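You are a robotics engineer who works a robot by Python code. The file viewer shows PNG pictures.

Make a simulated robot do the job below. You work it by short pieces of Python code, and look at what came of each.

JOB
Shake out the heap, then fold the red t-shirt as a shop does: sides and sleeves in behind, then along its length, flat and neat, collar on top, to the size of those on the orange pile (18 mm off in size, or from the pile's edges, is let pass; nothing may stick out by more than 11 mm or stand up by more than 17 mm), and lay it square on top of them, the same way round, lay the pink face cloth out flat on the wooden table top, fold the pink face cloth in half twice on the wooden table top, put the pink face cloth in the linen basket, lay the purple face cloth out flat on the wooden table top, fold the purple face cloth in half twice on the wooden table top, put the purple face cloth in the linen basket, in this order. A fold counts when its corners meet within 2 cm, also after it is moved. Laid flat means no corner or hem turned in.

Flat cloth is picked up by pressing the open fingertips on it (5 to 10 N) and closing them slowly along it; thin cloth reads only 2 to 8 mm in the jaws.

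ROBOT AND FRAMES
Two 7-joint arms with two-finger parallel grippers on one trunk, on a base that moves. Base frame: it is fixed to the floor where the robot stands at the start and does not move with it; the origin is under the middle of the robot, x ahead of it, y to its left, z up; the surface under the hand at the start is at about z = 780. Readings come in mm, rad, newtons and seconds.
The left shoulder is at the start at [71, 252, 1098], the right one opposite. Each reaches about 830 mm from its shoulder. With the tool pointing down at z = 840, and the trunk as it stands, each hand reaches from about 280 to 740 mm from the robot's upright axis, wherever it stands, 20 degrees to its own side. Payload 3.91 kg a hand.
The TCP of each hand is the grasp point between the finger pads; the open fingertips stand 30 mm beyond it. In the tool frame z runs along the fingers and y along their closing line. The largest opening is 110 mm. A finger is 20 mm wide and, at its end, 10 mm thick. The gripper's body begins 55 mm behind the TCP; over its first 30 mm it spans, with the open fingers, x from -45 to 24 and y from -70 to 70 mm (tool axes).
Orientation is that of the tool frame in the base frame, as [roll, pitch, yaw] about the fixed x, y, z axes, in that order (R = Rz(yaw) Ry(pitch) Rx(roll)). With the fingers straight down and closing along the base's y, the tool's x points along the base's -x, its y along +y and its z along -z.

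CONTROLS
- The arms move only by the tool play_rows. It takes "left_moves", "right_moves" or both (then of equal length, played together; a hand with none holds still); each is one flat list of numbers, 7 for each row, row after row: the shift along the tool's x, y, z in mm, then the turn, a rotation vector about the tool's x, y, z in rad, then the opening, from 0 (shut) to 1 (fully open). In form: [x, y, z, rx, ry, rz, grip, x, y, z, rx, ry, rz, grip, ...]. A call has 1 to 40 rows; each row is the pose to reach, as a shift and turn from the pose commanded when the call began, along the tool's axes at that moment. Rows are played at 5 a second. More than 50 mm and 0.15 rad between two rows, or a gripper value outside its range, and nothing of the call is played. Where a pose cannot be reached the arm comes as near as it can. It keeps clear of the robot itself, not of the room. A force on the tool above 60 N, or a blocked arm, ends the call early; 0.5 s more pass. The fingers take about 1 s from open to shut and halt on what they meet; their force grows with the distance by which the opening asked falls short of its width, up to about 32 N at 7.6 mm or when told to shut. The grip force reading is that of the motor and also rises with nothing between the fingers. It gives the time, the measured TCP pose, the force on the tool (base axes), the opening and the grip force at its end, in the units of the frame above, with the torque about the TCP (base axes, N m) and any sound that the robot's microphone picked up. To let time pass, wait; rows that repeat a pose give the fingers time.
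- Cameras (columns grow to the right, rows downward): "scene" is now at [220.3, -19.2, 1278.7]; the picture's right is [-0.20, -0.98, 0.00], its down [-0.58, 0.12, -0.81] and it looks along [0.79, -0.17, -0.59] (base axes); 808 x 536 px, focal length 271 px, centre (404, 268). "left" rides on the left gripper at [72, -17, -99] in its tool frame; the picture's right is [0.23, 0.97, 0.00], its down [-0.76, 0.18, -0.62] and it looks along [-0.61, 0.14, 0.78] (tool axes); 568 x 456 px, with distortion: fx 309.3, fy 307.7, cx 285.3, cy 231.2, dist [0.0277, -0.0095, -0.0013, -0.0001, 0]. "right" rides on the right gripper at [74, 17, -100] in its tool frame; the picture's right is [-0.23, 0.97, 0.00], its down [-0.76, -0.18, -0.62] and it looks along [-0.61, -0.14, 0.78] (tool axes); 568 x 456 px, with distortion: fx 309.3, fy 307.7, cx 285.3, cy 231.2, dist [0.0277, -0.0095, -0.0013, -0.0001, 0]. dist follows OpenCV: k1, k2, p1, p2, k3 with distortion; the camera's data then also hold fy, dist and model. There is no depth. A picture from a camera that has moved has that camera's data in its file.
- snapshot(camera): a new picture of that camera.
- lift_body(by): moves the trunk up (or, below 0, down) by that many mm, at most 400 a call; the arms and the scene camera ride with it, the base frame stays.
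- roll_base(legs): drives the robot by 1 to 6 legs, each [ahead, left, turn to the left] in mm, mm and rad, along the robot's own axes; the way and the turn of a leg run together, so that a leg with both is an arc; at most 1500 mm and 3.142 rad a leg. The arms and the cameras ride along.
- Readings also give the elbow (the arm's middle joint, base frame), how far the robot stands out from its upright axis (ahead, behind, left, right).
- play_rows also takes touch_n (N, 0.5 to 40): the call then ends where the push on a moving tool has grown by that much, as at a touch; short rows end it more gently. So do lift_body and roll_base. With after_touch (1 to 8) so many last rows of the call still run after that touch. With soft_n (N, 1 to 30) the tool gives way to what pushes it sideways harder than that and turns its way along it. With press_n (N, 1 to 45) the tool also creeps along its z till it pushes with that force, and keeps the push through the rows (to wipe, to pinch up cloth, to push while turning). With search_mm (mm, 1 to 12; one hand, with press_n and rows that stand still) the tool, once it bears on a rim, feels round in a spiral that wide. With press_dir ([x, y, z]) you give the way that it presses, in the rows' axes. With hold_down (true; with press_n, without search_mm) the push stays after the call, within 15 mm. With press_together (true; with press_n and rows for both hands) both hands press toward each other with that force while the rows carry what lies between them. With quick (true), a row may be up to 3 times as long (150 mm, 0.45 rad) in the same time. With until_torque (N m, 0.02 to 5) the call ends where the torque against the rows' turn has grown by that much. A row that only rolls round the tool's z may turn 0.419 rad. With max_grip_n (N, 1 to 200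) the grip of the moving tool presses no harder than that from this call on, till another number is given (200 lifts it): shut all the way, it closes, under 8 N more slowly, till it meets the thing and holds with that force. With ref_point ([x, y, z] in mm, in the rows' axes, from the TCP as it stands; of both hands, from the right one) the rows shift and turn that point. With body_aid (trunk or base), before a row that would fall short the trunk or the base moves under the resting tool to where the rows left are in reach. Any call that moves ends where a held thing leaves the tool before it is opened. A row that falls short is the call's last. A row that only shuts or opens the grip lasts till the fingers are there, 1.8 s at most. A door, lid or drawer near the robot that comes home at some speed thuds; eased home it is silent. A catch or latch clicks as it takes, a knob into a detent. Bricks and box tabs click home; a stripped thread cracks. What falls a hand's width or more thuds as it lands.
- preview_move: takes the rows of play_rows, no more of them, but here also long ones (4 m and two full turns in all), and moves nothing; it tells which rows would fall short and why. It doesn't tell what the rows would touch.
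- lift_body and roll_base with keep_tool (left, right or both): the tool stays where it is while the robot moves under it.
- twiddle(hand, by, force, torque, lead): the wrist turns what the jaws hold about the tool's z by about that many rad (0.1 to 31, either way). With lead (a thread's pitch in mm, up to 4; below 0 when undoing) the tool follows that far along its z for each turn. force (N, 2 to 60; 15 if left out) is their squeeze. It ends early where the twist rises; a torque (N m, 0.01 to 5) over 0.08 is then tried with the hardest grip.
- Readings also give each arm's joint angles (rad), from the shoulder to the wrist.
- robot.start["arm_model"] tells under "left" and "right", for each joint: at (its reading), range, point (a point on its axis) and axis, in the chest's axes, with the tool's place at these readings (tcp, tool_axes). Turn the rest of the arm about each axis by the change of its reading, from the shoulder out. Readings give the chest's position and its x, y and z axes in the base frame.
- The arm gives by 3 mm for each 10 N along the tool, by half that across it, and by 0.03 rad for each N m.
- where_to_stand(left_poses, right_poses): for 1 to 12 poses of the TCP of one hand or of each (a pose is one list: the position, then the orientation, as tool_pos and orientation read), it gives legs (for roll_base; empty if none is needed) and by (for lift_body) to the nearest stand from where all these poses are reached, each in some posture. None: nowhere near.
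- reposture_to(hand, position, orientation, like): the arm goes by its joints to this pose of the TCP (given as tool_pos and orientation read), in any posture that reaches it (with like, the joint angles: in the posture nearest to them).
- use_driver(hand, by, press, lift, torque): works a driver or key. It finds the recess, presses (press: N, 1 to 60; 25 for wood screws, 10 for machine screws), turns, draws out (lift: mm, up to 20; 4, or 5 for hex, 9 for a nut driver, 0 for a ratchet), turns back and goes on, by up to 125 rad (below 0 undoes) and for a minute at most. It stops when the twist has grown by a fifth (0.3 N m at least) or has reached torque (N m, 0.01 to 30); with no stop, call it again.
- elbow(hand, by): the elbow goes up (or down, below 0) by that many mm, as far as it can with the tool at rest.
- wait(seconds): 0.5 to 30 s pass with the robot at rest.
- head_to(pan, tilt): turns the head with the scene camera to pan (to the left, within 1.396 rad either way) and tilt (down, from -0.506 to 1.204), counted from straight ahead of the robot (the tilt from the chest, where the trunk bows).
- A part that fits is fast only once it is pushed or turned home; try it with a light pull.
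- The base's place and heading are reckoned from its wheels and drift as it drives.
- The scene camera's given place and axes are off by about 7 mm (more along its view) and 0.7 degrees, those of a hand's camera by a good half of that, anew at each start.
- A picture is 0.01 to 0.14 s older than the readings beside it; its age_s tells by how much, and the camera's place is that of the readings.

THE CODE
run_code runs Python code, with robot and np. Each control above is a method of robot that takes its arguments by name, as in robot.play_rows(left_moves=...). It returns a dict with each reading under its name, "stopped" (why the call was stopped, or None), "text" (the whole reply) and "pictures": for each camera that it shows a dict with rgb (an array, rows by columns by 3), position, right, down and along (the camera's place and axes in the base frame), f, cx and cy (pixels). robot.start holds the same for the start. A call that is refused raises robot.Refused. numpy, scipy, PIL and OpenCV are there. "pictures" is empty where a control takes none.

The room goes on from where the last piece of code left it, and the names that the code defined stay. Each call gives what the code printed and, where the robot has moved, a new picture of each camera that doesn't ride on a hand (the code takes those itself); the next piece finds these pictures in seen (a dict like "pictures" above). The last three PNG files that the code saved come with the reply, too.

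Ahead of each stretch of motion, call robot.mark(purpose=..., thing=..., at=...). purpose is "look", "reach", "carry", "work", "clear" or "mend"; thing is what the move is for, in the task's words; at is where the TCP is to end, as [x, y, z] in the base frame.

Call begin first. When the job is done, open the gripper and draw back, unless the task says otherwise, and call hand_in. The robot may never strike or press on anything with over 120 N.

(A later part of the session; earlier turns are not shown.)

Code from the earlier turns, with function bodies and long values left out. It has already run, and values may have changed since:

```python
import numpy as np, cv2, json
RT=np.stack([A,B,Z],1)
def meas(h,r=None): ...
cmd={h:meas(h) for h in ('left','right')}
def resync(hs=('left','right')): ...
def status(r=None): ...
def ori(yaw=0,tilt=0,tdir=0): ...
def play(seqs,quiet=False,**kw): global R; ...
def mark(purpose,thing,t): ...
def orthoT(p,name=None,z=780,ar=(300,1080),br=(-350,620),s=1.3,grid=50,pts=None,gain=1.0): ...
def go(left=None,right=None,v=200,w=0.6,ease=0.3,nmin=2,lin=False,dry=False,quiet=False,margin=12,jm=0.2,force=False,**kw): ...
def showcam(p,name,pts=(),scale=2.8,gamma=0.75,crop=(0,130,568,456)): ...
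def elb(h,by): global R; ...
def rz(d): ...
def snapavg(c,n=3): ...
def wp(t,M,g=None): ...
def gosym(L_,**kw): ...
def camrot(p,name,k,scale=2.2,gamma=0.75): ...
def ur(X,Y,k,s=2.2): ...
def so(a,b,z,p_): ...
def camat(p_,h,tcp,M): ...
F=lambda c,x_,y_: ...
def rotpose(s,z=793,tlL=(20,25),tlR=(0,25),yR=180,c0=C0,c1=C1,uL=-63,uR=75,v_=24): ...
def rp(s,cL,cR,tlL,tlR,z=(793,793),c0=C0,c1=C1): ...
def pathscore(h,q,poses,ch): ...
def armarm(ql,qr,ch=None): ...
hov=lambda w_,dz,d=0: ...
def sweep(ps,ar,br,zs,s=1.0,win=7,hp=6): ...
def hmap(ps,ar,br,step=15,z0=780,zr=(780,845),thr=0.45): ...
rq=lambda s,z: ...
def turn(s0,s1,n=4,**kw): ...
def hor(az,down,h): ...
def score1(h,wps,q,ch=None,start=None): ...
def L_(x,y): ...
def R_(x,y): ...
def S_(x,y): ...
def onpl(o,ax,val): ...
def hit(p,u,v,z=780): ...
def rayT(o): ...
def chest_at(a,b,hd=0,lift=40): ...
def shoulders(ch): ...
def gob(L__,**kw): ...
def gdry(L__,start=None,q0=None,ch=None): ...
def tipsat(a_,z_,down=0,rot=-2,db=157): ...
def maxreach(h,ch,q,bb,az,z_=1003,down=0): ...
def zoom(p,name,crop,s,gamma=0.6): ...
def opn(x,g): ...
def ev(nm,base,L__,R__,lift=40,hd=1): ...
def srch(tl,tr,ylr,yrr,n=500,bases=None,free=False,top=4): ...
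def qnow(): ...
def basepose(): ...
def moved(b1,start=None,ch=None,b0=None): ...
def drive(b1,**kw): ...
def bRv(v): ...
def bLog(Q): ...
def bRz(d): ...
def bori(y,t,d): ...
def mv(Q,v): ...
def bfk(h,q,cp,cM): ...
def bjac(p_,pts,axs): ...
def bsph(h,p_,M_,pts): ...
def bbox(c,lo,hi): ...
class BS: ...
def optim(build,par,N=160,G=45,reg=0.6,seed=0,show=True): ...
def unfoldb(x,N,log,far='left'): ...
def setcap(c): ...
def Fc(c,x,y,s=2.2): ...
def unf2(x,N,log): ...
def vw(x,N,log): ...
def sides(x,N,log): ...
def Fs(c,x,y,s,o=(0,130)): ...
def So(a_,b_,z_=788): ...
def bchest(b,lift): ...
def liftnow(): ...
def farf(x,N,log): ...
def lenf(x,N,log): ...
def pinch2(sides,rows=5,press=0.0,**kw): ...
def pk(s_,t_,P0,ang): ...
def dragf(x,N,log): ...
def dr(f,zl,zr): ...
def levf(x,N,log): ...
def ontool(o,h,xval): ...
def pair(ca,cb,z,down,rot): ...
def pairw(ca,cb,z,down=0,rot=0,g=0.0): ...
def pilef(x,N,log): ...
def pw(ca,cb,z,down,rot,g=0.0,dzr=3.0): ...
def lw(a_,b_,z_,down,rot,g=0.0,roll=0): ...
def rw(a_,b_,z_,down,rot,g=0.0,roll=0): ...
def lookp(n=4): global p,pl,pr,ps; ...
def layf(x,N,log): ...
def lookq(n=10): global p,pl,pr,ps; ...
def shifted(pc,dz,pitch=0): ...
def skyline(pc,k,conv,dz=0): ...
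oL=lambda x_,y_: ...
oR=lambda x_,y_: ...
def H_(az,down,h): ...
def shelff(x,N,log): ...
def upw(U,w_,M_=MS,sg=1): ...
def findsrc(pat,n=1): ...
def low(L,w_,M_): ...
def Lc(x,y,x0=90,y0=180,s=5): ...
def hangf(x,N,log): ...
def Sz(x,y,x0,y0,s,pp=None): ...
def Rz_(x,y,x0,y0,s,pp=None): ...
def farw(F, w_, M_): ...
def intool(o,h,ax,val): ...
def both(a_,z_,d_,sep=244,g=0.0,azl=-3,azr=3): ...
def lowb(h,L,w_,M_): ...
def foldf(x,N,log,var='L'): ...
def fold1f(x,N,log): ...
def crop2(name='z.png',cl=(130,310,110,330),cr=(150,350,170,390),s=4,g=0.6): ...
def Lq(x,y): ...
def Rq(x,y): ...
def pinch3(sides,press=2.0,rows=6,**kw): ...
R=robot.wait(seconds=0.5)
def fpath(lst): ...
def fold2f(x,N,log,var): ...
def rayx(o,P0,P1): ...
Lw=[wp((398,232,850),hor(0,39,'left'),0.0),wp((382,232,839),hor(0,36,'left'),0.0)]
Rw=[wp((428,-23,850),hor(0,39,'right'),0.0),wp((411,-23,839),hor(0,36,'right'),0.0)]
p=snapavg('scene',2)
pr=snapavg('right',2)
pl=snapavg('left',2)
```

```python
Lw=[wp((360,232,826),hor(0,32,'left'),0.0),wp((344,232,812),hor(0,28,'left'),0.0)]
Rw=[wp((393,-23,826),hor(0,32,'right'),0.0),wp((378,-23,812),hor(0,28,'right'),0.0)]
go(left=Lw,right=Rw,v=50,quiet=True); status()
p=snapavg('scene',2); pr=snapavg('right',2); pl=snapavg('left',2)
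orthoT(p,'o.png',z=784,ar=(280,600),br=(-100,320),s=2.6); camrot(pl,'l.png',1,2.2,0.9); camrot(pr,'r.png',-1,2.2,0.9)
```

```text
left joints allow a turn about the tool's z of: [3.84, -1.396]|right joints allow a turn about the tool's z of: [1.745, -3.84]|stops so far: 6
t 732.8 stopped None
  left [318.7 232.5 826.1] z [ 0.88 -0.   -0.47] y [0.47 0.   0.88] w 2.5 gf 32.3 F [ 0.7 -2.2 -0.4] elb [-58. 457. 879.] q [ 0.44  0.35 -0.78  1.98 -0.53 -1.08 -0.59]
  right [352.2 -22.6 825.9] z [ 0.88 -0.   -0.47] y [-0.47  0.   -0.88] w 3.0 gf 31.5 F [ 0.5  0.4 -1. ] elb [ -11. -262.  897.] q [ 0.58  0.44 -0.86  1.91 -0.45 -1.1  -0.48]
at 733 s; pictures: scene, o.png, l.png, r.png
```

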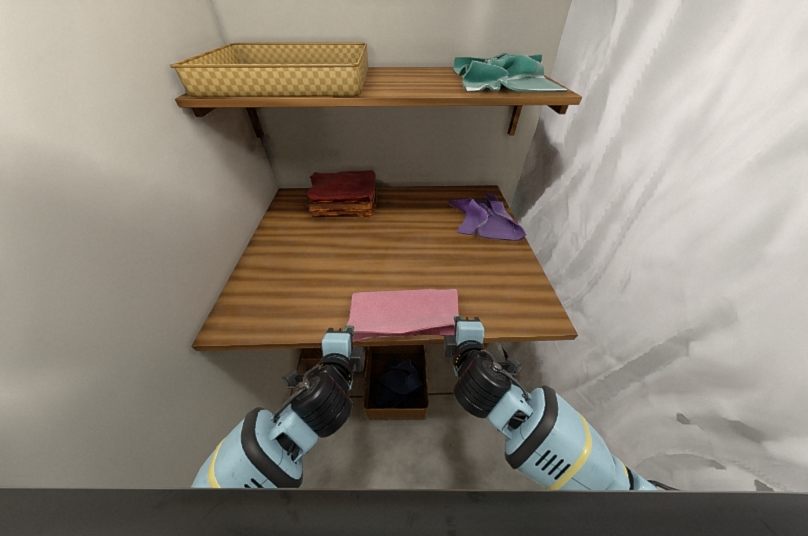

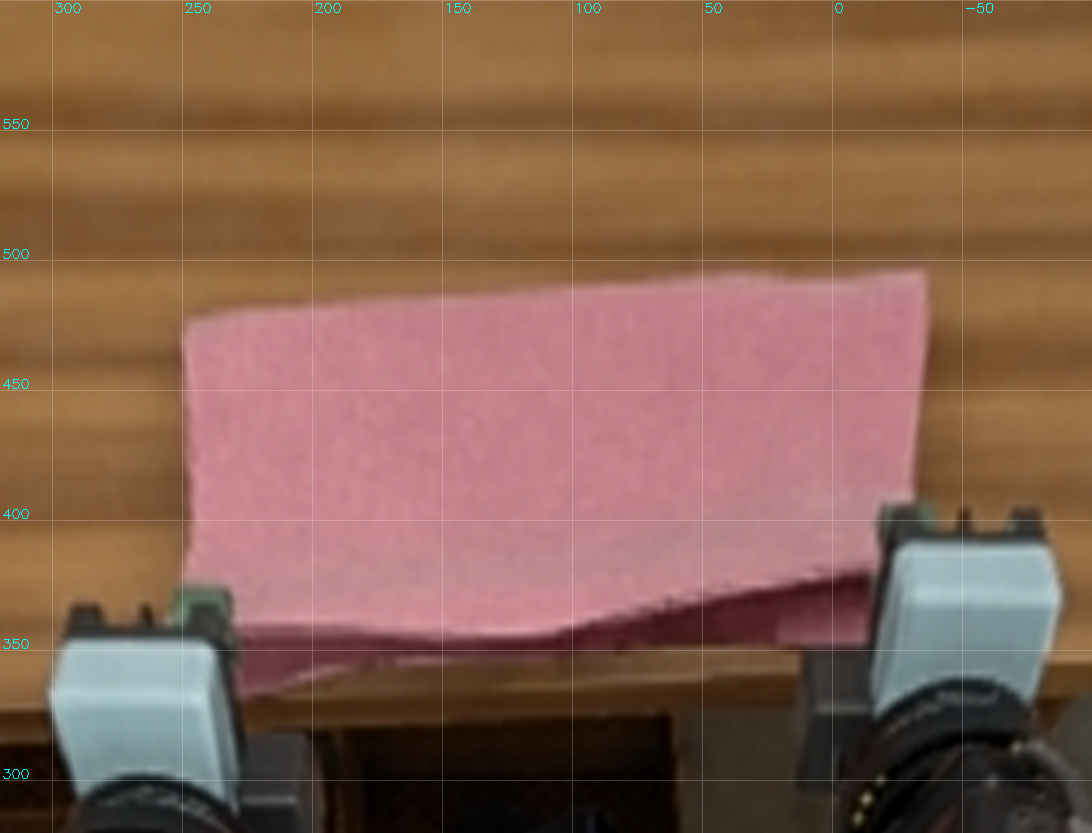

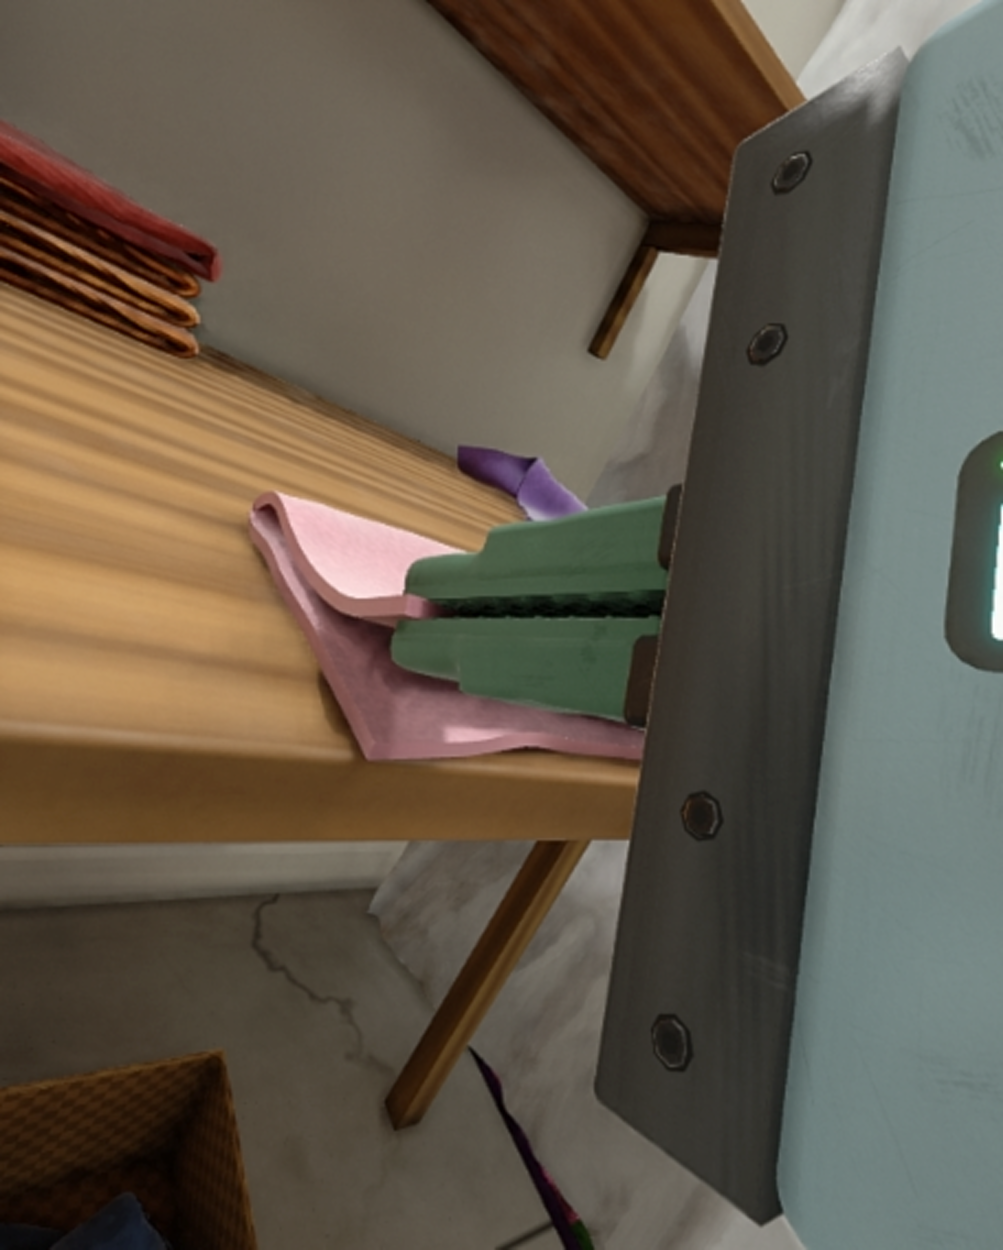

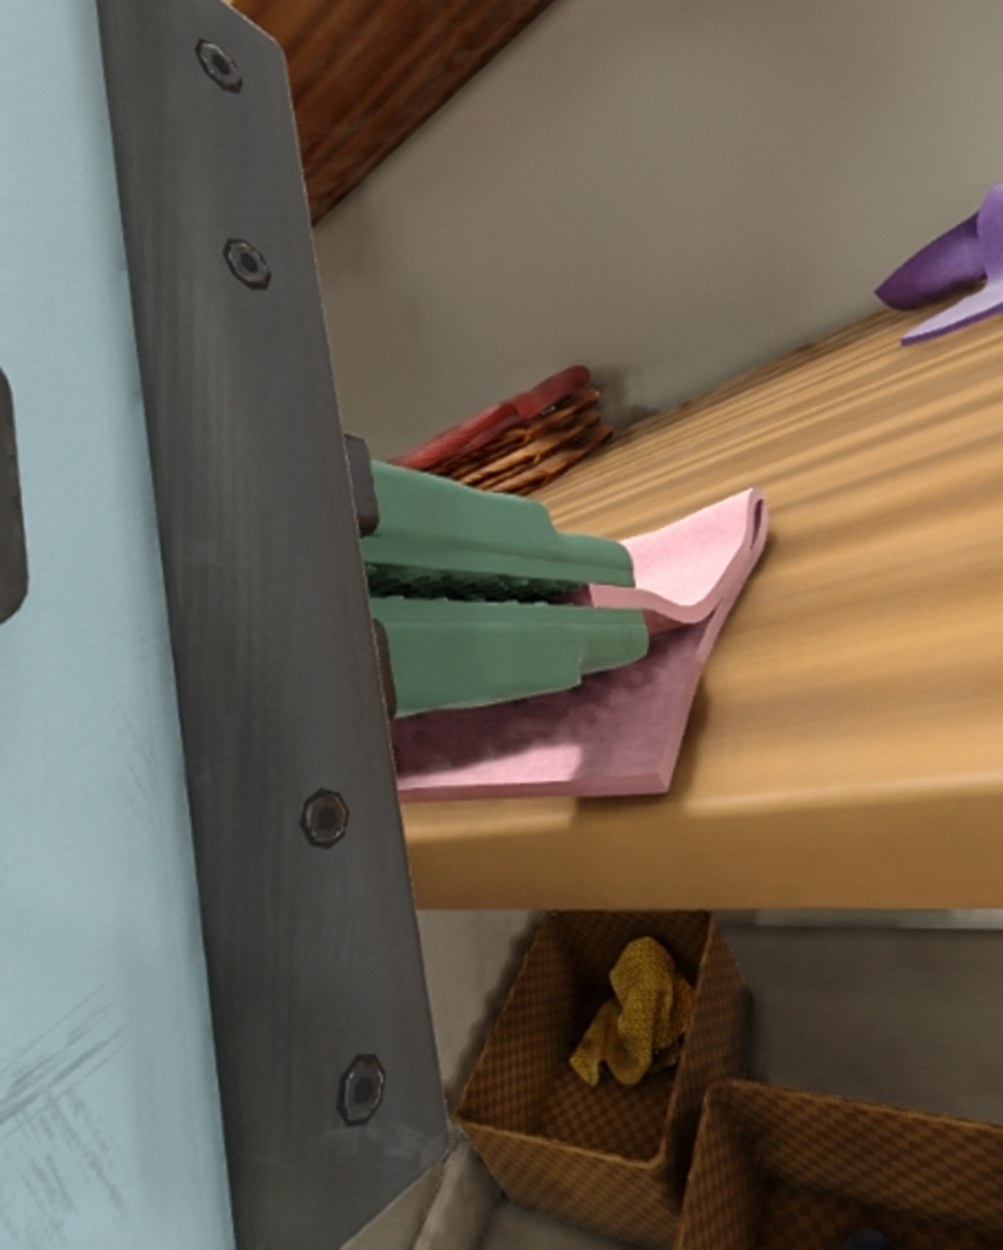

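```python
def land(F,pts,bs):
    X=np.array([onpl(F(*q_),1,b_) for q_,b_ in zip(pts,bs)]); ex=np.linalg.norm(np.diff(X[:,[0,2]],axis=0),axis=1).sum(); print(X[:,[0,2]].round().tolist(),'lands',round(X[0,0]-ex,1))
land(L_,[(285,530),(305,570),(335,600),(365,608),(406,606)],[242,242,242,241,239.5]); print('near',onpl(L_(371,745),2,786),onpl(L_(371,745),1,239.8))
land(R_,[(745,545),(720,590),(695,614),(660,602),(592,596)],[-36,-35,-35,-35,-35]); print('near',onpl(R_(660,778),2,788),onpl(R_(660,778),1,-37))
print(ontool(L_(406,606),'left',7),ontool(R_(592,596),'right',12))
```

```text
[[424.0, 798.0], [395.0, 796.0], [369.0, 800.0], [354.0, 806.0], [340.0, 814.0]] lands 336.0
near [327.3 239.7 786. ] [327.1 239.8 786.1]
[[452.0, 794.0], [423.0, 794.0], [402.0, 798.0], [387.0, 808.0], [362.0, 821.0]] lands 355.2
near [352.6 -37.1 788. ] [352.7 -37.  787.9]
[ 7.  -0.7 24.2] [12.  -1.  11.7]
at 733 s; pictures: none, as the robot has not moved
```

```python
mark('work','pink face cloth',(307,232,820))
go(left=[wp((333,232,806),hor(0,28,'left'),0.0)],right=[wp((373,-24,805),hor(0,28,'right'),0.0)],v=30,quiet=True)
mark('clear','pink face cloth',(275,232,835))
seq={}
for h,b_,a_,e_ in (('left',232,332,26),('right',-24,372,44)):
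    M_=cmd[h][1]
    seq[h]=[lowb(h,(a_,b_,804),14,M_),lowb(h,(a_,b_,802),22,M_),lowb(h,(a_-2,b_,800),26,M_),lowb(h,(a_-0.4*e_,b_,799),28,M_),lowb(h,(a_-0.8*e_,b_,800),30,M_),lowb(h,(a_-e_-6,b_,806),32,M_),lowb(h,(a_-e_-10,b_,818),32,M_)]
play(seq,quiet=True); status()
p=snapavg('scene',3); pr=snapavg('right',2); pl=snapavg('left',2)
orthoT(p,'o.png',z=788,ar=(280,550),br=(-100,320),s=2.6); camrot(pl,'l.png',1,2.2,0.9); camrot(pr,'r.png',-1,2.2,0.9)
```

```text
left joints allow a turn about the tool's z of: [3.84, -1.396]|right joints allow a turn about the tool's z of: [1.745, -3.84]|stops so far: 6
left joints allow a turn about the tool's z of: [3.84, -1.396]|right joints allow a turn about the tool's z of: [1.745, -3.84]|stops so far: 6
t 736.0 stopped None
  left [277.2 232.1 845.7] z [ 0.88  0.   -0.47] y [ 0.47 -0.    0.88] w 32.5 gf 0.1 F [ 0.4 -2.  -0.2] elb [-85. 464. 878.] q [ 0.35  0.38 -0.79  2.13 -0.58 -1.16 -0.62]
  right [300.3 -24.  845.9] z [ 0.88 -0.   -0.47] y [-0.47  0.   -0.88] w 33.2 gf 0.1 F [ 0.3  0.4 -1.3] elb [ -42. -274.  895.] q [ 0.48  0.48 -0.87  2.11 -0.5  -1.2  -0.5 ]
at 736 s; pictures: scene, o.png, l.png, r.png
```

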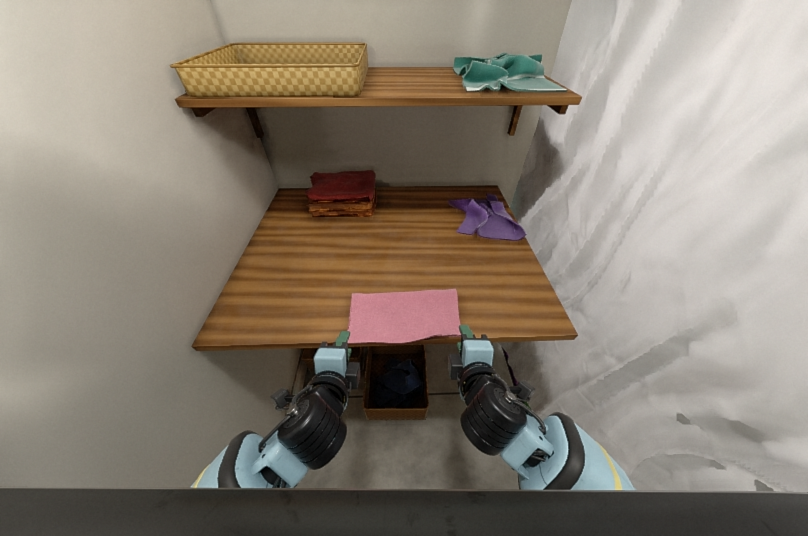

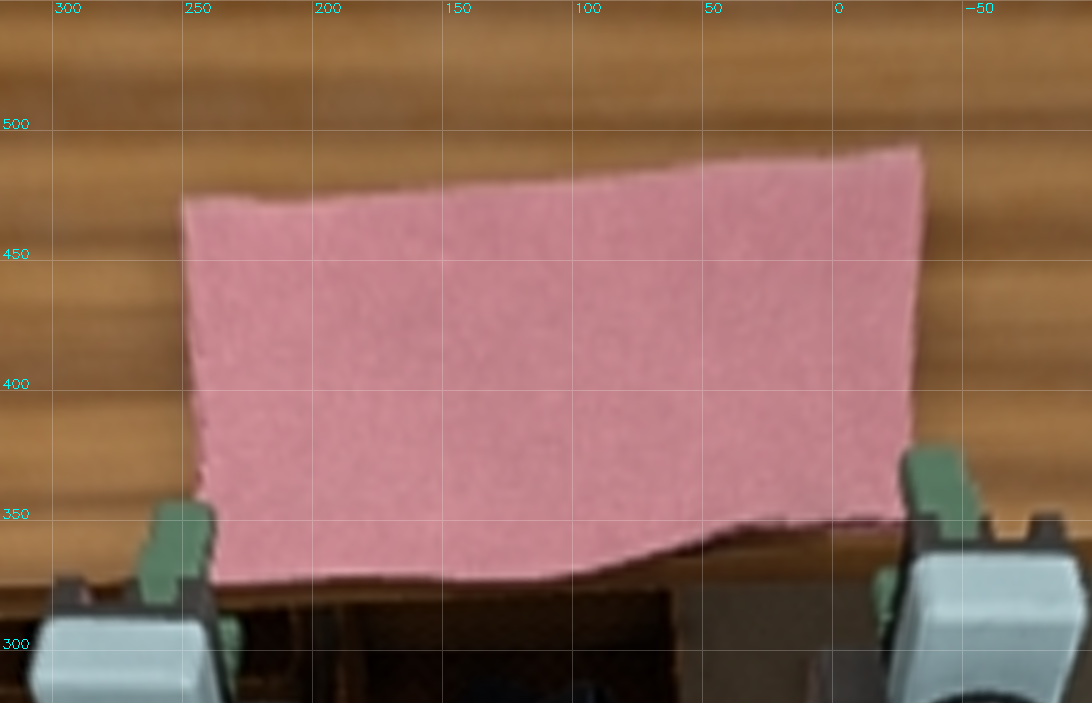

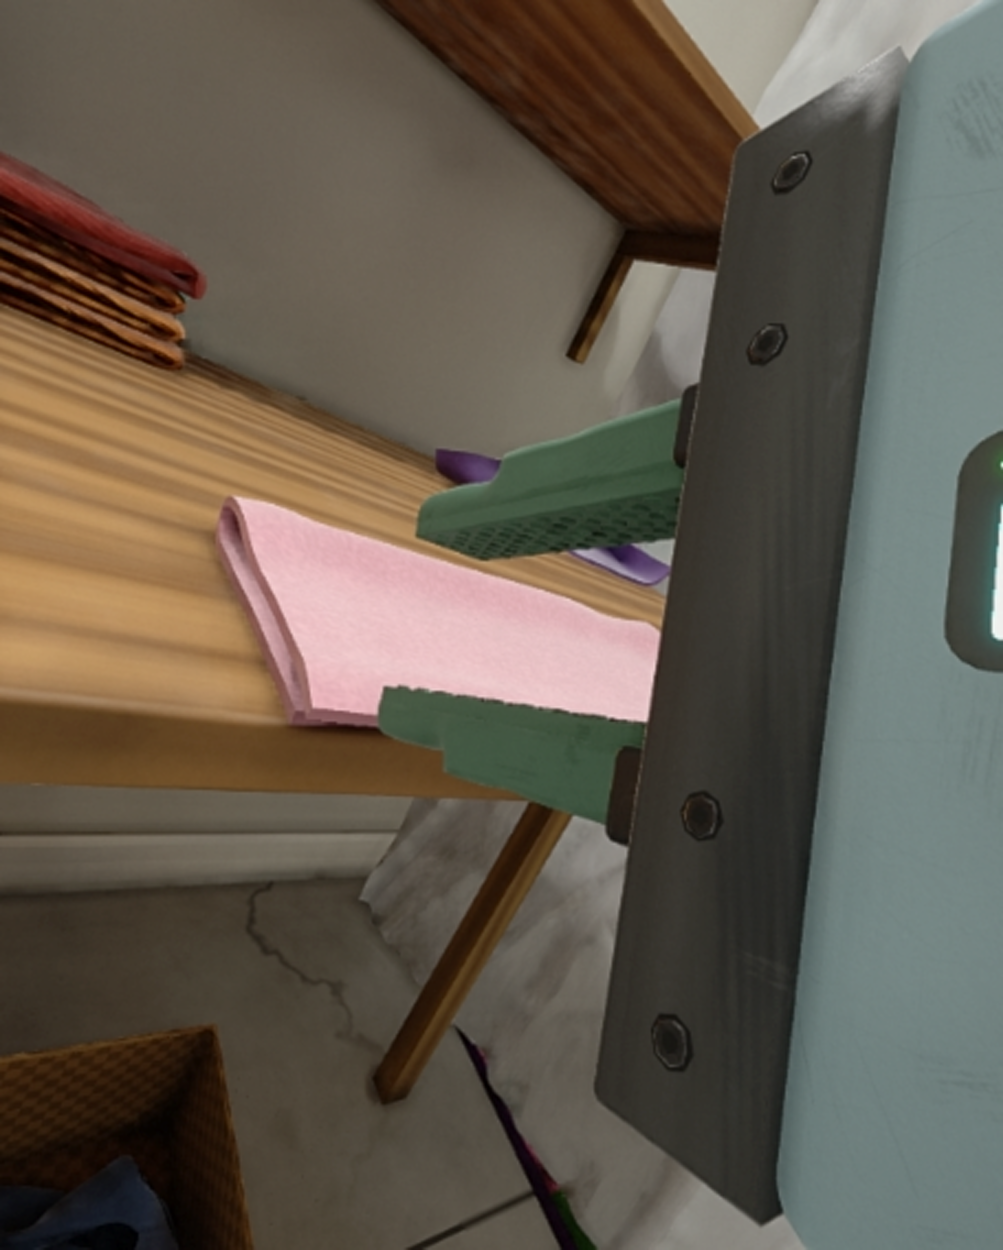

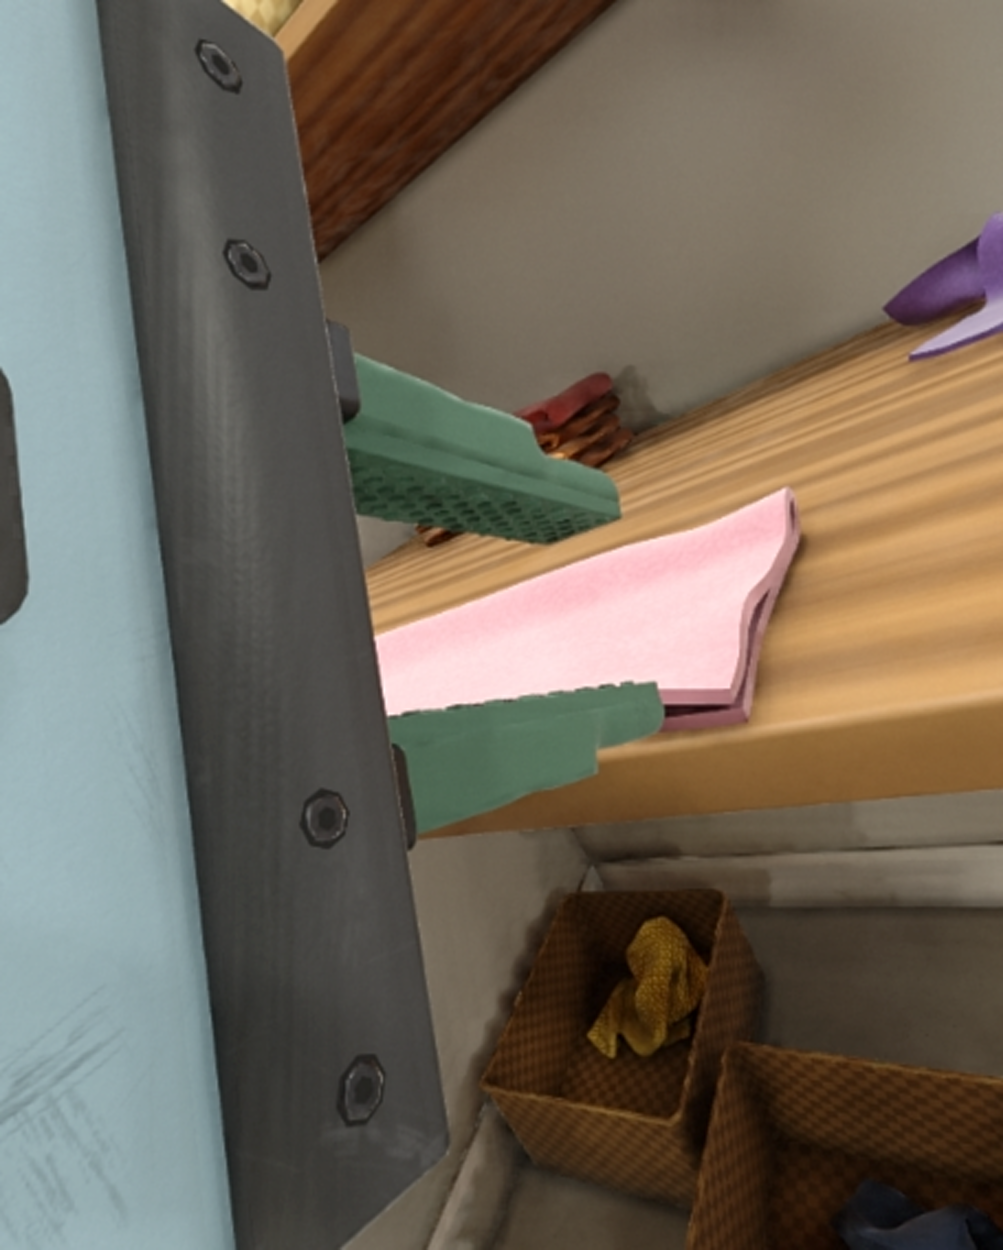

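```python
def bhorR(az,down,roll,h): return bori(*H_(az,down,h))@bRz(roll)
def horR(az,down,roll,h): return hor(az,down,h)@rz(roll)
def fold2g(x,N,log):
    s=BS(N,log=log); o=np.zeros(N); s.j4=0.15
    def q(): 
        if log: print('    q',s.q['left'][0].round(2),s.q['right'][0].round(2))
    s.base((x['ba'],x['bb'],x['h1']),n=2); s.base(None,lift=x['lf'],n=1)
    s.swv(x['sl'],x['sr'],n=3)
    s.move(((o+330,o+230,o+830),H_(x['a1'],x['d1'],'left')),((o+420,o+120,o+850),(o+45,o+25,o+20)),n=5)
    s.move(((o+328,o+228,o+780),H_(x['a1'],x['d1'],'left')),((o+425,o+236,o+815),(o+8,x['t1'],x['td1'])),n=5); q()
    s.move(None,((o+425,o+236,o+784),(o+8,x['t1'],x['td1'])),n=2); q()
    s.move(((o+338,o+195,o+865),bhorR(x['a2'],x['d2'],o+85,'left')),((o+432,o+215,o+865),(o+12,x['t2'],x['td2'])),n=6); q()
    s.base((x['ba'],x['bb'],x['h1']-x['dh']),n=2)
    s.move(((o+360,o+45,o+858),bhorR(x['a3'],x['d3'],o+100,'left')),((o+458,o+45,o+858),(o+3,x['t3']*0.7,o+80)),n=5); q()
    s.move(((o+372,o-18,o+808),bhorR(x['a4'],x['d3'],o+170,'left')),((o+468,o-20,o+808),(o+3,x['t3'],o+85)),n=6); q()
    s.move(((o+325,o-22,o+810),bhorR(x['a4'],x['d3'],o+170,'left')),((o+468,o-60,o+840),(o+3,x['t3'],o+85)),n=2); q()
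    return s
g2=dict(ba=(-153,-260,-80),bb=(110,68,190),h1=(9,-5,25),dh=(15,0,19),lf=(91,20,115),sl=(0,-1,1),sr=(1.0,-0.3,1.6),a1=(0,-15,20),d1=(28,20,35),t1=(2,0,8),td1=(0,-90,90),a2=(0,-25,25),d2=(28,10,40),t2=(10,0,25),td2=(60,-30,100),a3=(0,-25,15),d3=(28,18,35),a4=(-3,-22,10),t3=(38,22,50))
xg=optim(fold2g,g2,N=200,G=45,reg=0.5)
```

```text
score 47.4 min 55.2 {'ba': -137.0, 'bb': 72.0, 'h1': 21.0, 'dh': 19.0, 'lf': 94.0, 'sl': 0.3, 'sr': 1.58, 'a1': -4.0, 'd1': 25.0, 't1': 3.0, 'td1': 30.0, 'a2': 2.0, 'd2': 26.0, 't2': 12.0, 'td2': 88.0, 'a3': -1.0, 'd3': 24.0, 'a4': -21.0, 't3': 39.0}
  base {} Lelb [-202.  426.  878.] Relb [  98. -251.  895.] tips [244. 346. 832.] [356. 113. 832.]
  base {} Lelb [-202.  427.  887.] Relb [  98. -251.  904.] tips [244. 346. 840.] [356. 113. 840.]
  swivel {} Lelb [-177.  468.  903.] Relb [ 271. -231. 1040.] tips [244. 346. 840.] [356. 113. 840.]
  move {} Lelb [-98. 450. 909.] Relb [ 275. -215. 1038.] tips [330. 230. 830.] [420. 120. 850.]
  move {} Lelb [-110.  435.  900.] Relb [ 264.  -39. 1043.] tips [328. 228. 780.] [425. 236. 815.]
    q [ 0.65  0.31 -1.11  1.71 -0.49 -0.77 -0.51] [ 1.36  0.06 -1.07  0.98  0.84 -1.56  0.99]
  move {} Lelb [-110.  435.  900.] Relb [ 256.  -32. 1035.] tips [328. 228. 780.] [425. 236. 784.]
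    q [ 0.65  0.31 -1.11  1.71 -0.49 -0.77 -0.51] [ 1.33  0.04 -1.08  0.9   0.82 -1.49  0.96]
  move {} Lelb [ 13. 469. 982.] Relb [ 278.  -96. 1040.] tips [338. 195. 865.] [432. 215. 865.]
    q [ 1.16  0.28 -1.58  1.86 -0.27 -1.29 -1.63] [ 1.33  0.24 -0.95  1.24  0.97 -1.57  0.92]
  base {} Lelb [134. 398. 982.] Relb [ 201. -222. 1040.] tips [352.  34. 865.] [448.  22. 865.]
  move {} Lelb [139. 355. 977.] Relb [ 189. -230. 1022.] tips [360.  45. 858.] [458.  45. 858.]
    q [ 1.16  0.15 -1.62  1.73 -0.33 -1.55 -1.72] [ 1.26  0.25 -0.86  1.2   1.11 -1.38  0.62]
  move {} Lelb [ 195.  318. 1057.] Relb [ 166. -260. 1001.] tips [372. -18. 808.] [468. -20. 808.]
    q [ 1.49  0.02 -2.1   1.54 -0.17 -1.19 -2.57] [ 1.15  0.33 -0.72  1.02  1.33 -1.27  0.25]
  move {} Lelb [ 190.  316. 1047.] Relb [ 161. -290. 1010.] tips [325. -22. 810.] [468. -60. 840.]
    q [ 1.46  0.02 -2.12  1.66 -0.19 -1.33 -2.58] [ 1.16  0.43 -0.69  1.1   1.37 -1.35  0.27]
at 736 s; pictures: none, as the robot has not moved
```

```python
g3=dict(g2); g3.update(ba=(-153,-153.1,-152.9),bb=(110,109.9,110.1),lf=(91,90.9,91.1),sl=(0,-0.01,0.01),h1=(14,-5,25),dh=(17,0,19),sr=(1.3,-0.3,1.7),a4=(-12,-22,10))
xg=optim(fold2g,g3,N=200,G=35,reg=0.6)
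```

```text
score 44.9 min 52.3 {'ba': -153.02, 'bb': 110.0, 'h1': 17.0, 'dh': 19.0, 'lf': 90.99, 'sl': -0.0, 'sr': 1.6, 'a1': -11.0, 'd1': 27.0, 't1': 2.0, 'td1': 16.0, 'a2': 5.0, 'd2': 33.0, 't2': 17.0, 'td2': 100.0, 'a3': -0.0, 'd3': 19.0, 'a4': -22.0, 't3': 39.0}
  base {} Lelb [-193.  468.  878.] Relb [  59. -228.  895.] tips [246. 356. 832.] [341. 117. 832.]
  base {} Lelb [-193.  468.  883.] Relb [  59. -228.  900.] tips [246. 356. 837.] [341. 117. 837.]
  swivel {} Lelb [-193.  468.  883.] Relb [ 235. -220. 1038.] tips [246. 356. 837.] [341. 117. 837.]
  move {} Lelb [-96. 466. 895.] Relb [ 245. -208. 1048.] tips [330. 230. 830.] [420. 120. 850.]
  move {} Lelb [-109.  453.  888.] Relb [ 245.  -22. 1053.] tips [328. 228. 780.] [425. 236. 815.]
    q [ 0.6   0.26 -0.98  1.72 -0.34 -0.72 -0.77] [ 1.42  0.05 -1.12  0.93  0.91 -1.54  0.92]
  move {} Lelb [-109.  453.  888.] Relb [ 238.  -14. 1044.] tips [328. 228. 780.] [425. 236. 784.]
    q [ 0.6   0.26 -0.98  1.72 -0.34 -0.72 -0.77] [ 1.39  0.02 -1.14  0.84  0.89 -1.47  0.88]
  move {} Lelb [ 30. 461. 965.] Relb [ 256.  -92. 1044.] tips [338. 195. 865.] [432. 215. 865.]
    q [ 1.11  0.18 -1.44  1.81 -0.16 -1.43 -1.74] [ 1.36  0.26 -0.96  1.17  1.1  -1.51  0.79]
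  base {} Lelb [134. 382. 965.] Relb [ 168. -214. 1044.] tips [339.  31. 865.] [434.  19. 865.]
  move {} Lelb [133. 351. 963.] Relb [ 168. -199. 1039.] tips [360.  45. 858.] [458.  45. 858.]
    q [ 1.12  0.09 -1.58  1.61 -0.46 -1.56 -1.71] [ 1.35  0.21 -0.9   1.04  1.18 -1.36  0.49]
  move {} Lelb [ 186.  327. 1034.] Relb [ 156. -215. 1025.] tips [372. -18. 808.] [468. -20. 808.]
    q [ 1.43  0.01 -2.04  1.44 -0.28 -1.2  -2.57] [ 1.28  0.25 -0.76  0.76  1.39 -1.3   0.08]
  move {} Lelb [ 180.  325. 1024.] Relb [ 152. -245. 1033.] tips [325. -22. 810.] [468. -60. 840.]
    q [ 1.4   0.   -2.06  1.55 -0.3  -1.33 -2.59] [ 1.3   0.34 -0.74  0.85  1.42 -1.38  0.1 ]
at 736 s; pictures: none, as the robot has not moved
```

```python
def fold2h(x,N,log):
    x=dict(x); x['a4']=2-x['a1']; return fold2g(x,N,log)
g4=dict(g3); g4.pop('a4'); g4.update(a1=(10,0,20),a2=(5,-15,25),a3=(-5,-25,15),h1=(17,5,25),sr=(1.5,0.5,1.7))
xg=optim(fold2h,g4,N=200,G=35,reg=0.6)
```

```text
score 32.1 min 38.6 {'ba': -153.0, 'bb': 110.0, 'h1': 15.0, 'dh': 19.0, 'lf': 91.01, 'sl': 0.0, 'sr': 1.63, 'a1': 9.0, 'd1': 28.0, 't1': 2.0, 'td1': 7.0, 'a2': -5.0, 'd2': 40.0, 't2': 17.0, 'td2': 97.0, 'a3': 3.0, 'd3': 21.0, 't3': 37.0}
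  base {} Lelb [-181.  469.  878.] Relb [  47. -235.  895.] tips [255. 342. 832.] [341. 100. 832.]
  base {} Lelb [-181.  469.  883.] Relb [  47. -236.  900.] tips [255. 342. 837.] [341. 100. 837.]
  swivel {} Lelb [-181.  469.  883.] Relb [ 226. -232. 1041.] tips [255. 342. 837.] [341. 100. 837.]
  move {} Lelb [-99. 389. 877.] Relb [ 239. -206. 1049.] tips [330. 230. 830.] [420. 120. 850.]
  move {'arm': 41} Lelb [-108.  386.  874.] Relb [ 237.  -14. 1060.] tips [328. 228. 780.] [425. 236. 815.]
    q [ 0.5   0.08 -0.92  1.66 -0.7  -1.01 -0.52] [ 1.44 -0.01 -1.14  0.84  0.91 -1.53  0.88]
  move {'rjm': 41} Lelb [-108.  386.  874.] Relb [ 229.   -4. 1052.] tips [328. 228. 780.] [425. 236. 784.]
    q [ 0.5   0.08 -0.92  1.66 -0.7  -1.01 -0.52] [ 1.41 -0.05 -1.16  0.75  0.9  -1.45  0.85]
  move {'lwall': 40, 'arm': 37} Lelb [ 34. 484. 971.] Relb [ 249.  -90. 1047.] tips [338. 195. 865.] [432. 215. 865.]
    q [ 1.12  0.27 -1.34  1.88  0.06 -1.34 -1.94] [ 1.38  0.21 -0.98  1.14  1.09 -1.5   0.77]
  base {'arm': 37} Lelb [146. 403. 971.] Relb [ 162. -210. 1047.] tips [339.  31. 865.] [434.  19. 865.]
  move {'arm': 42} Lelb [131. 341. 953.] Relb [ 166. -189. 1048.] tips [360.  45. 858.] [458.  45. 858.]
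    q [ 1.07  0.09 -1.5   1.62 -0.47 -1.62 -1.75] [ 1.38  0.14 -0.93  0.97  1.18 -1.37  0.47]
  move {'ljm': 38} Lelb [ 171.  292. 1006.] Relb [ 157. -204. 1036.] tips [372. -18. 808.] [468. -20. 808.]
    q [ 1.31 -0.06 -1.88  1.34 -0.22 -1.43 -2.65] [ 1.33  0.18 -0.8   0.68  1.37 -1.3   0.06]
  move {'ljm': 36} Lelb [162. 289. 996.] Relb [ 152. -236. 1043.] tips [325. -22. 810.] [468. -60. 840.]
    q [ 1.27 -0.07 -1.9   1.45 -0.25 -1.56 -2.65] [ 1.34  0.28 -0.77  0.78  1.39 -1.38  0.09]
at 736 s; pictures: none, as the robot has not moved
```

```python
mark('reach','pink face cloth',(425,236,845))
elb('right',140); resync()
b0=basepose(); drive((b0[0],b0[1],16.0))
ML=hor(10,28,'left'); MRt=ori(4,2,0)
def upb(U,w_,M_): return wp(np.array(U,float)-np.sign(M_[2,1])*M_[:,1]*w_/2,M_,w_/110)
Lw=[upb((320,262,852),50,hor(12,28,'left')),upb((352,229,820),66,ML),upb((355,227,797),70,ML)]
Rw=[wp((400,125,852),ori(55,32,22),0.33),wp((430,195,852),ori(20,12,15),0.4),wp((436,228,835),MRt,0.45)]
s=go(left=Lw,right=Rw,v=160,dry=True)
```

```text
elbow right [ 136. -315. 1037.] [ 1.36  0.64 -1.89  2.11 -0.25 -1.52  0.28] None
t 739.5 stopped None
  left [229.9 340.7 846.3] z [ 0.85  0.23 -0.47] y [0.46 0.12 0.88] w 32.5 gf 0.0 F [ 1.2 -1.6 -0.2] elb [-180.  471.  879.] q [ 0.36  0.38 -0.8   2.13 -0.57 -1.17 -0.6 ]
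  right [319.1 100.  846.2] z [ 0.85  0.23 -0.47] y [-0.45 -0.12 -0.88] w 33.2 gf 0.1 F [ 0.2  0.1 -0.8] elb [ 238. -225. 1037.] q [ 1.36  0.64 -1.88  2.1  -0.25 -1.52  0.28]
base [-146.89  107.33] 0.28 [490.0, 280.0, 430.0, 500.0] chest [-124.08  116.64 1202.4 ] [ 0.9   0.26 -0.34] [-453.0, 61.0]
pose [-146.9  107.3   16. ]
  sim left ikerr 0.2 jm 0.45 j2 {'wall': (56, 'elbow'), 'table': (78, 'body')} q [ 0.54  0.05 -0.94  1.59 -0.72 -1.   -0.48] elb [-97. 378. 871.]
  sim right ikerr 0.1 jm 0.42 j6 {} q [ 1.47  0.05 -1.14  0.94  0.95 -1.58  0.98] elb [ 255.  -27. 1062.]
  arm-arm 53
19 rows: every row is in reach
at 740 s; pictures: scene
```

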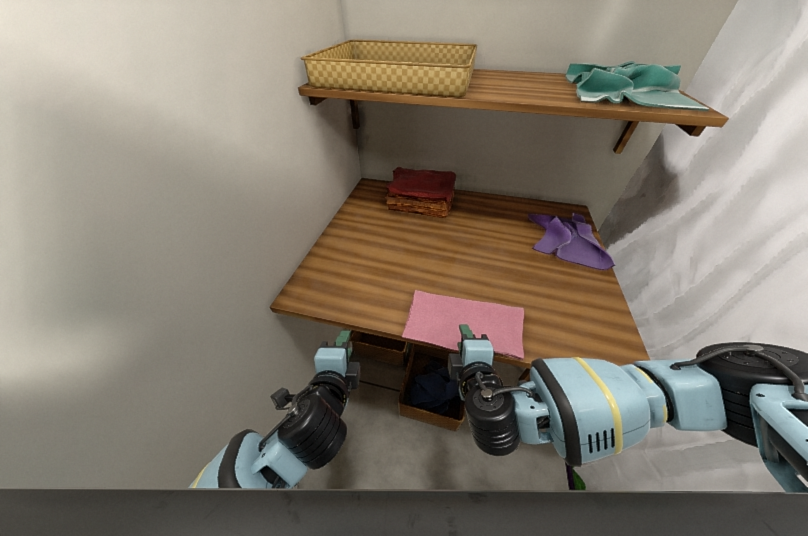

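```python
p=snapavg('scene',3); orthoT(p,'o.png',z=788,ar=(280,550),br=(-100,320),s=2.6)
Lw=[upb((315,270,852),50,hor(12,28,'left')),upb((340,232,825),66,ML),upb((350,228,803),70,ML)]
go(left=Lw,right=Rw,v=160,quiet=True); status()
pr=snapavg('right',2); pl=snapavg('left',2)
camrot(pl,'l.png',1,2.2,0.9); showcam(pr,'r.png',crop=(0,0,568,456),scale=2)
```

```text
left joints allow a turn about the tool's z of: [3.84, -0.698]|right joints allow a turn about the tool's z of: [2.443, -4.014]|stops so far: 6
t 743.9 stopped None
  left [307.7 221.1 786. ] z [ 0.87  0.15 -0.47] y [0.46 0.08 0.88] w 68.5 gf 0.0 F [ 0.7 -1.9 -0.2] elb [-104.  379.  869.] q [ 0.52  0.06 -0.93  1.63 -0.72 -1.01 -0.51]
  right [434.5 228.6 864.6] z [ 0.03 -0.   -1.  ] y [-0.07  1.   -0.01] w 49.2 gf 0.1 F [ 0.5  0.4 -0.1] elb [ 254.  -25. 1062.] q [ 1.47  0.04 -1.13  0.93  0.94 -1.59  0.98]
at 744 s; pictures: scene, o.png, l.png, r.png
```

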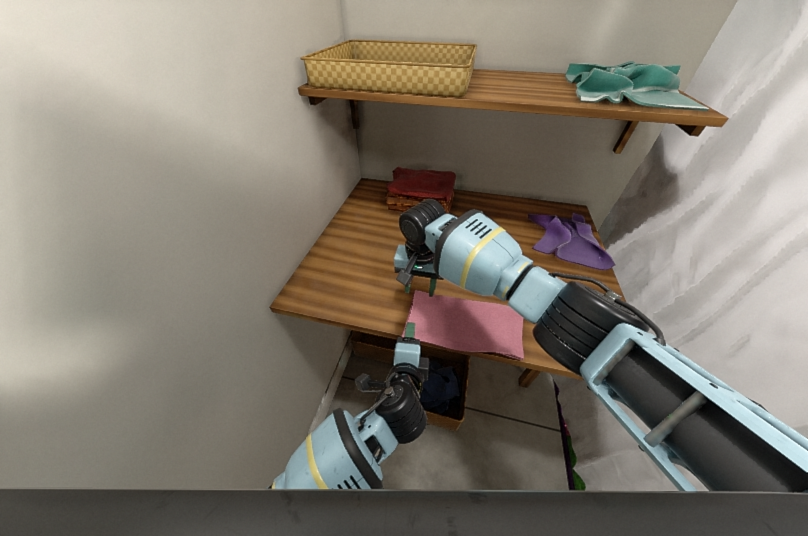

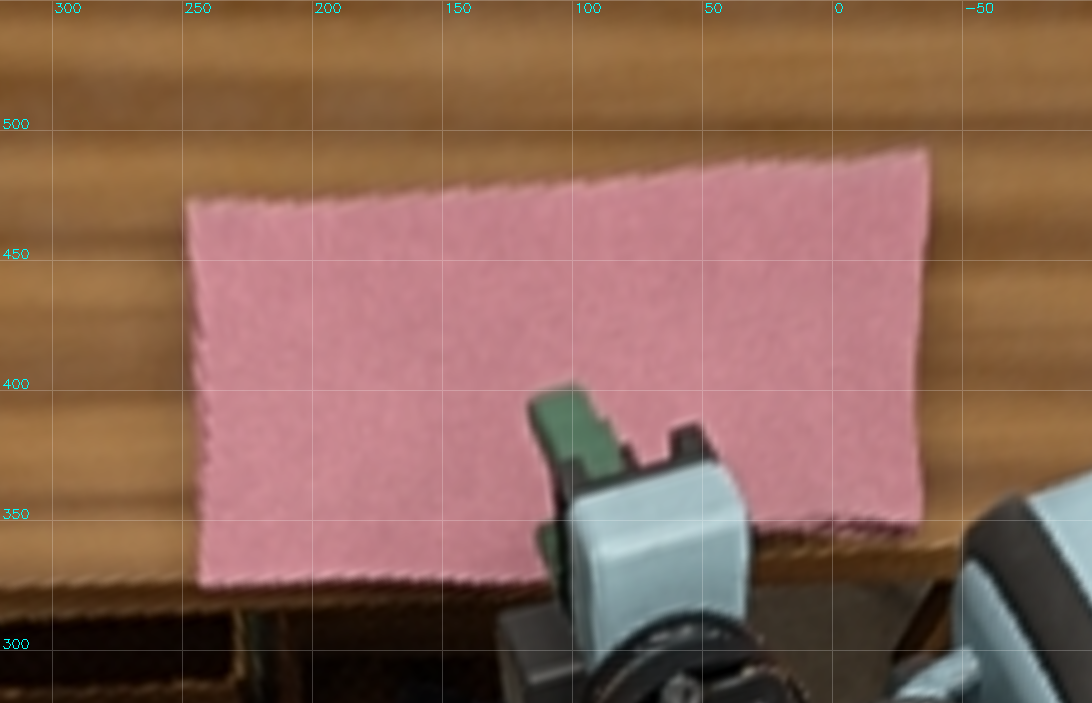

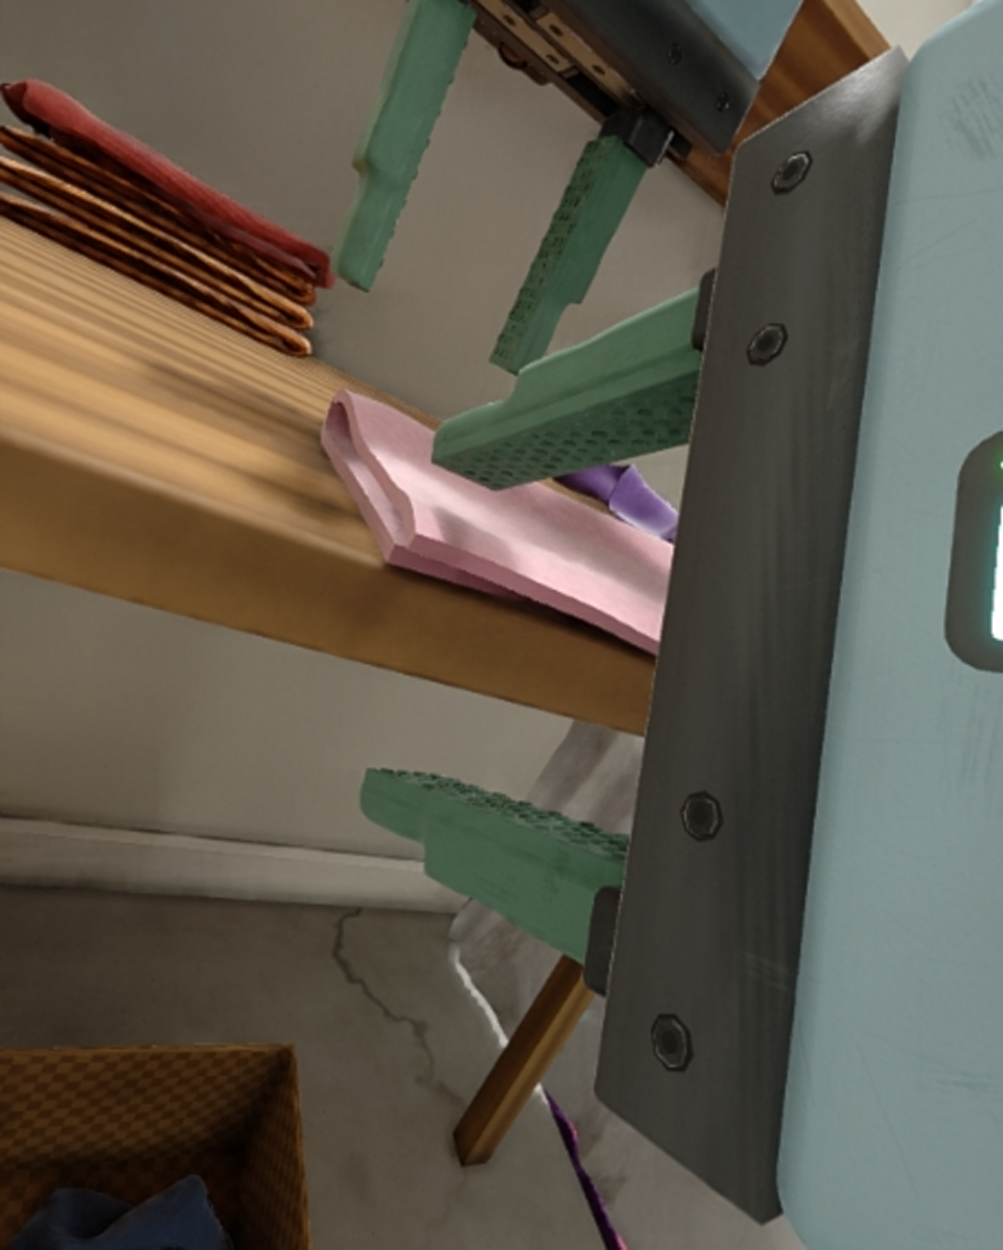

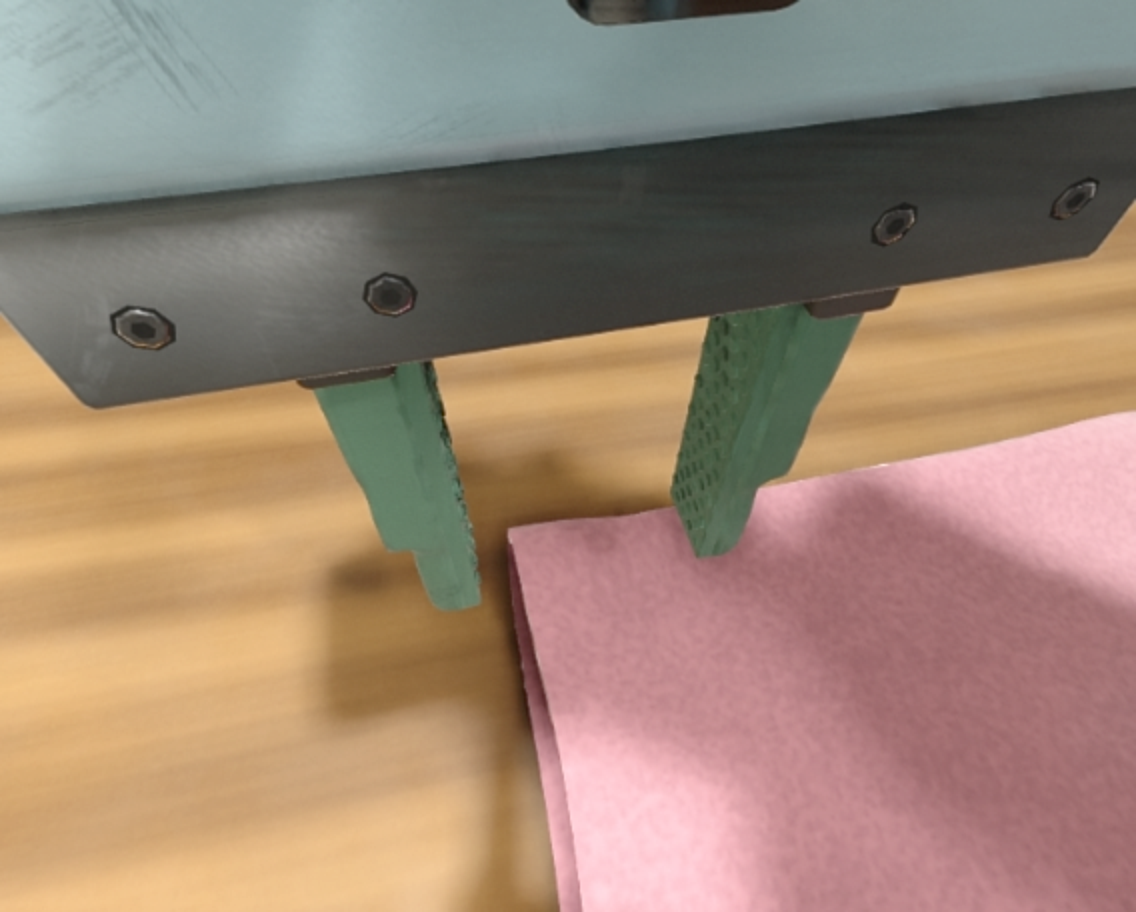

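```python
mark('work','pink face cloth',(292,219,774))
go(left=[upb((355,225,796),70,ML)],v=60,quiet=True,margin=-40)
go(left=[upb((355,225,780),70,ML)],v=25,ease=0.01,touch_n=2.5,quiet=True,margin=-40)
def upof(h):
    p_,M_=meas(h); return p_+30*M_[:,2]+np.sign(M_[2,1])*M_[:,1]*R[h+'_grip_width']/2
U=upof('left'); print(U,RT.T@np.array(R['left_wrist_force']))
zc=U[2]-1.0
go(left=[upb((354,225,zc),70,ML),upb((333,225,zc),70,ML)],v=35,lin=True,quiet=True,margin=-40); status()
pr=snapavg('right',2); pl=snapavg('left',2)
camrot(pl,'l.png',1,2.2,0.9); showcam(pr,'r.png',crop=(0,0,568,456),scale=2)
```

```text
left joints allow a turn about the tool's z of: [3.84, -0.698]|stops so far: 6
left joints allow a turn about the tool's z of: [3.84, -0.698]|stops so far: 6|stopped in row 4 (left hand): the force on the tool changed by as much as was asked; the commanded pose now lies on the row's line, as far along as the tool got
[353.93 224.6  789.41] [ 1.75 -1.41  2.  ]
left joints allow a turn about the tool's z of: [3.84, -0.698]|stops so far: 6
t 747.4 stopped None
  left [292.1 217.3 772.5] z [ 0.87  0.15 -0.46] y [0.46 0.08 0.89] w 69.0 gf 1.7 F [ 2.  -2.4  2.5] elb [-117.  378.  867.] q [ 0.48  0.06 -0.94  1.63 -0.78 -0.99 -0.47]
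  right [434.4 228.6 864.8] z [ 0.04 -0.   -1.  ] y [-0.07  1.   -0.01] w 49.2 gf 0.2 F [ 0.5  0.2 -0.1] elb [ 254.  -25. 1062.] q [ 1.47  0.04 -1.13  0.93  0.94 -1.59  0.98]
at 747 s; pictures: scene, l.png, r.png
```

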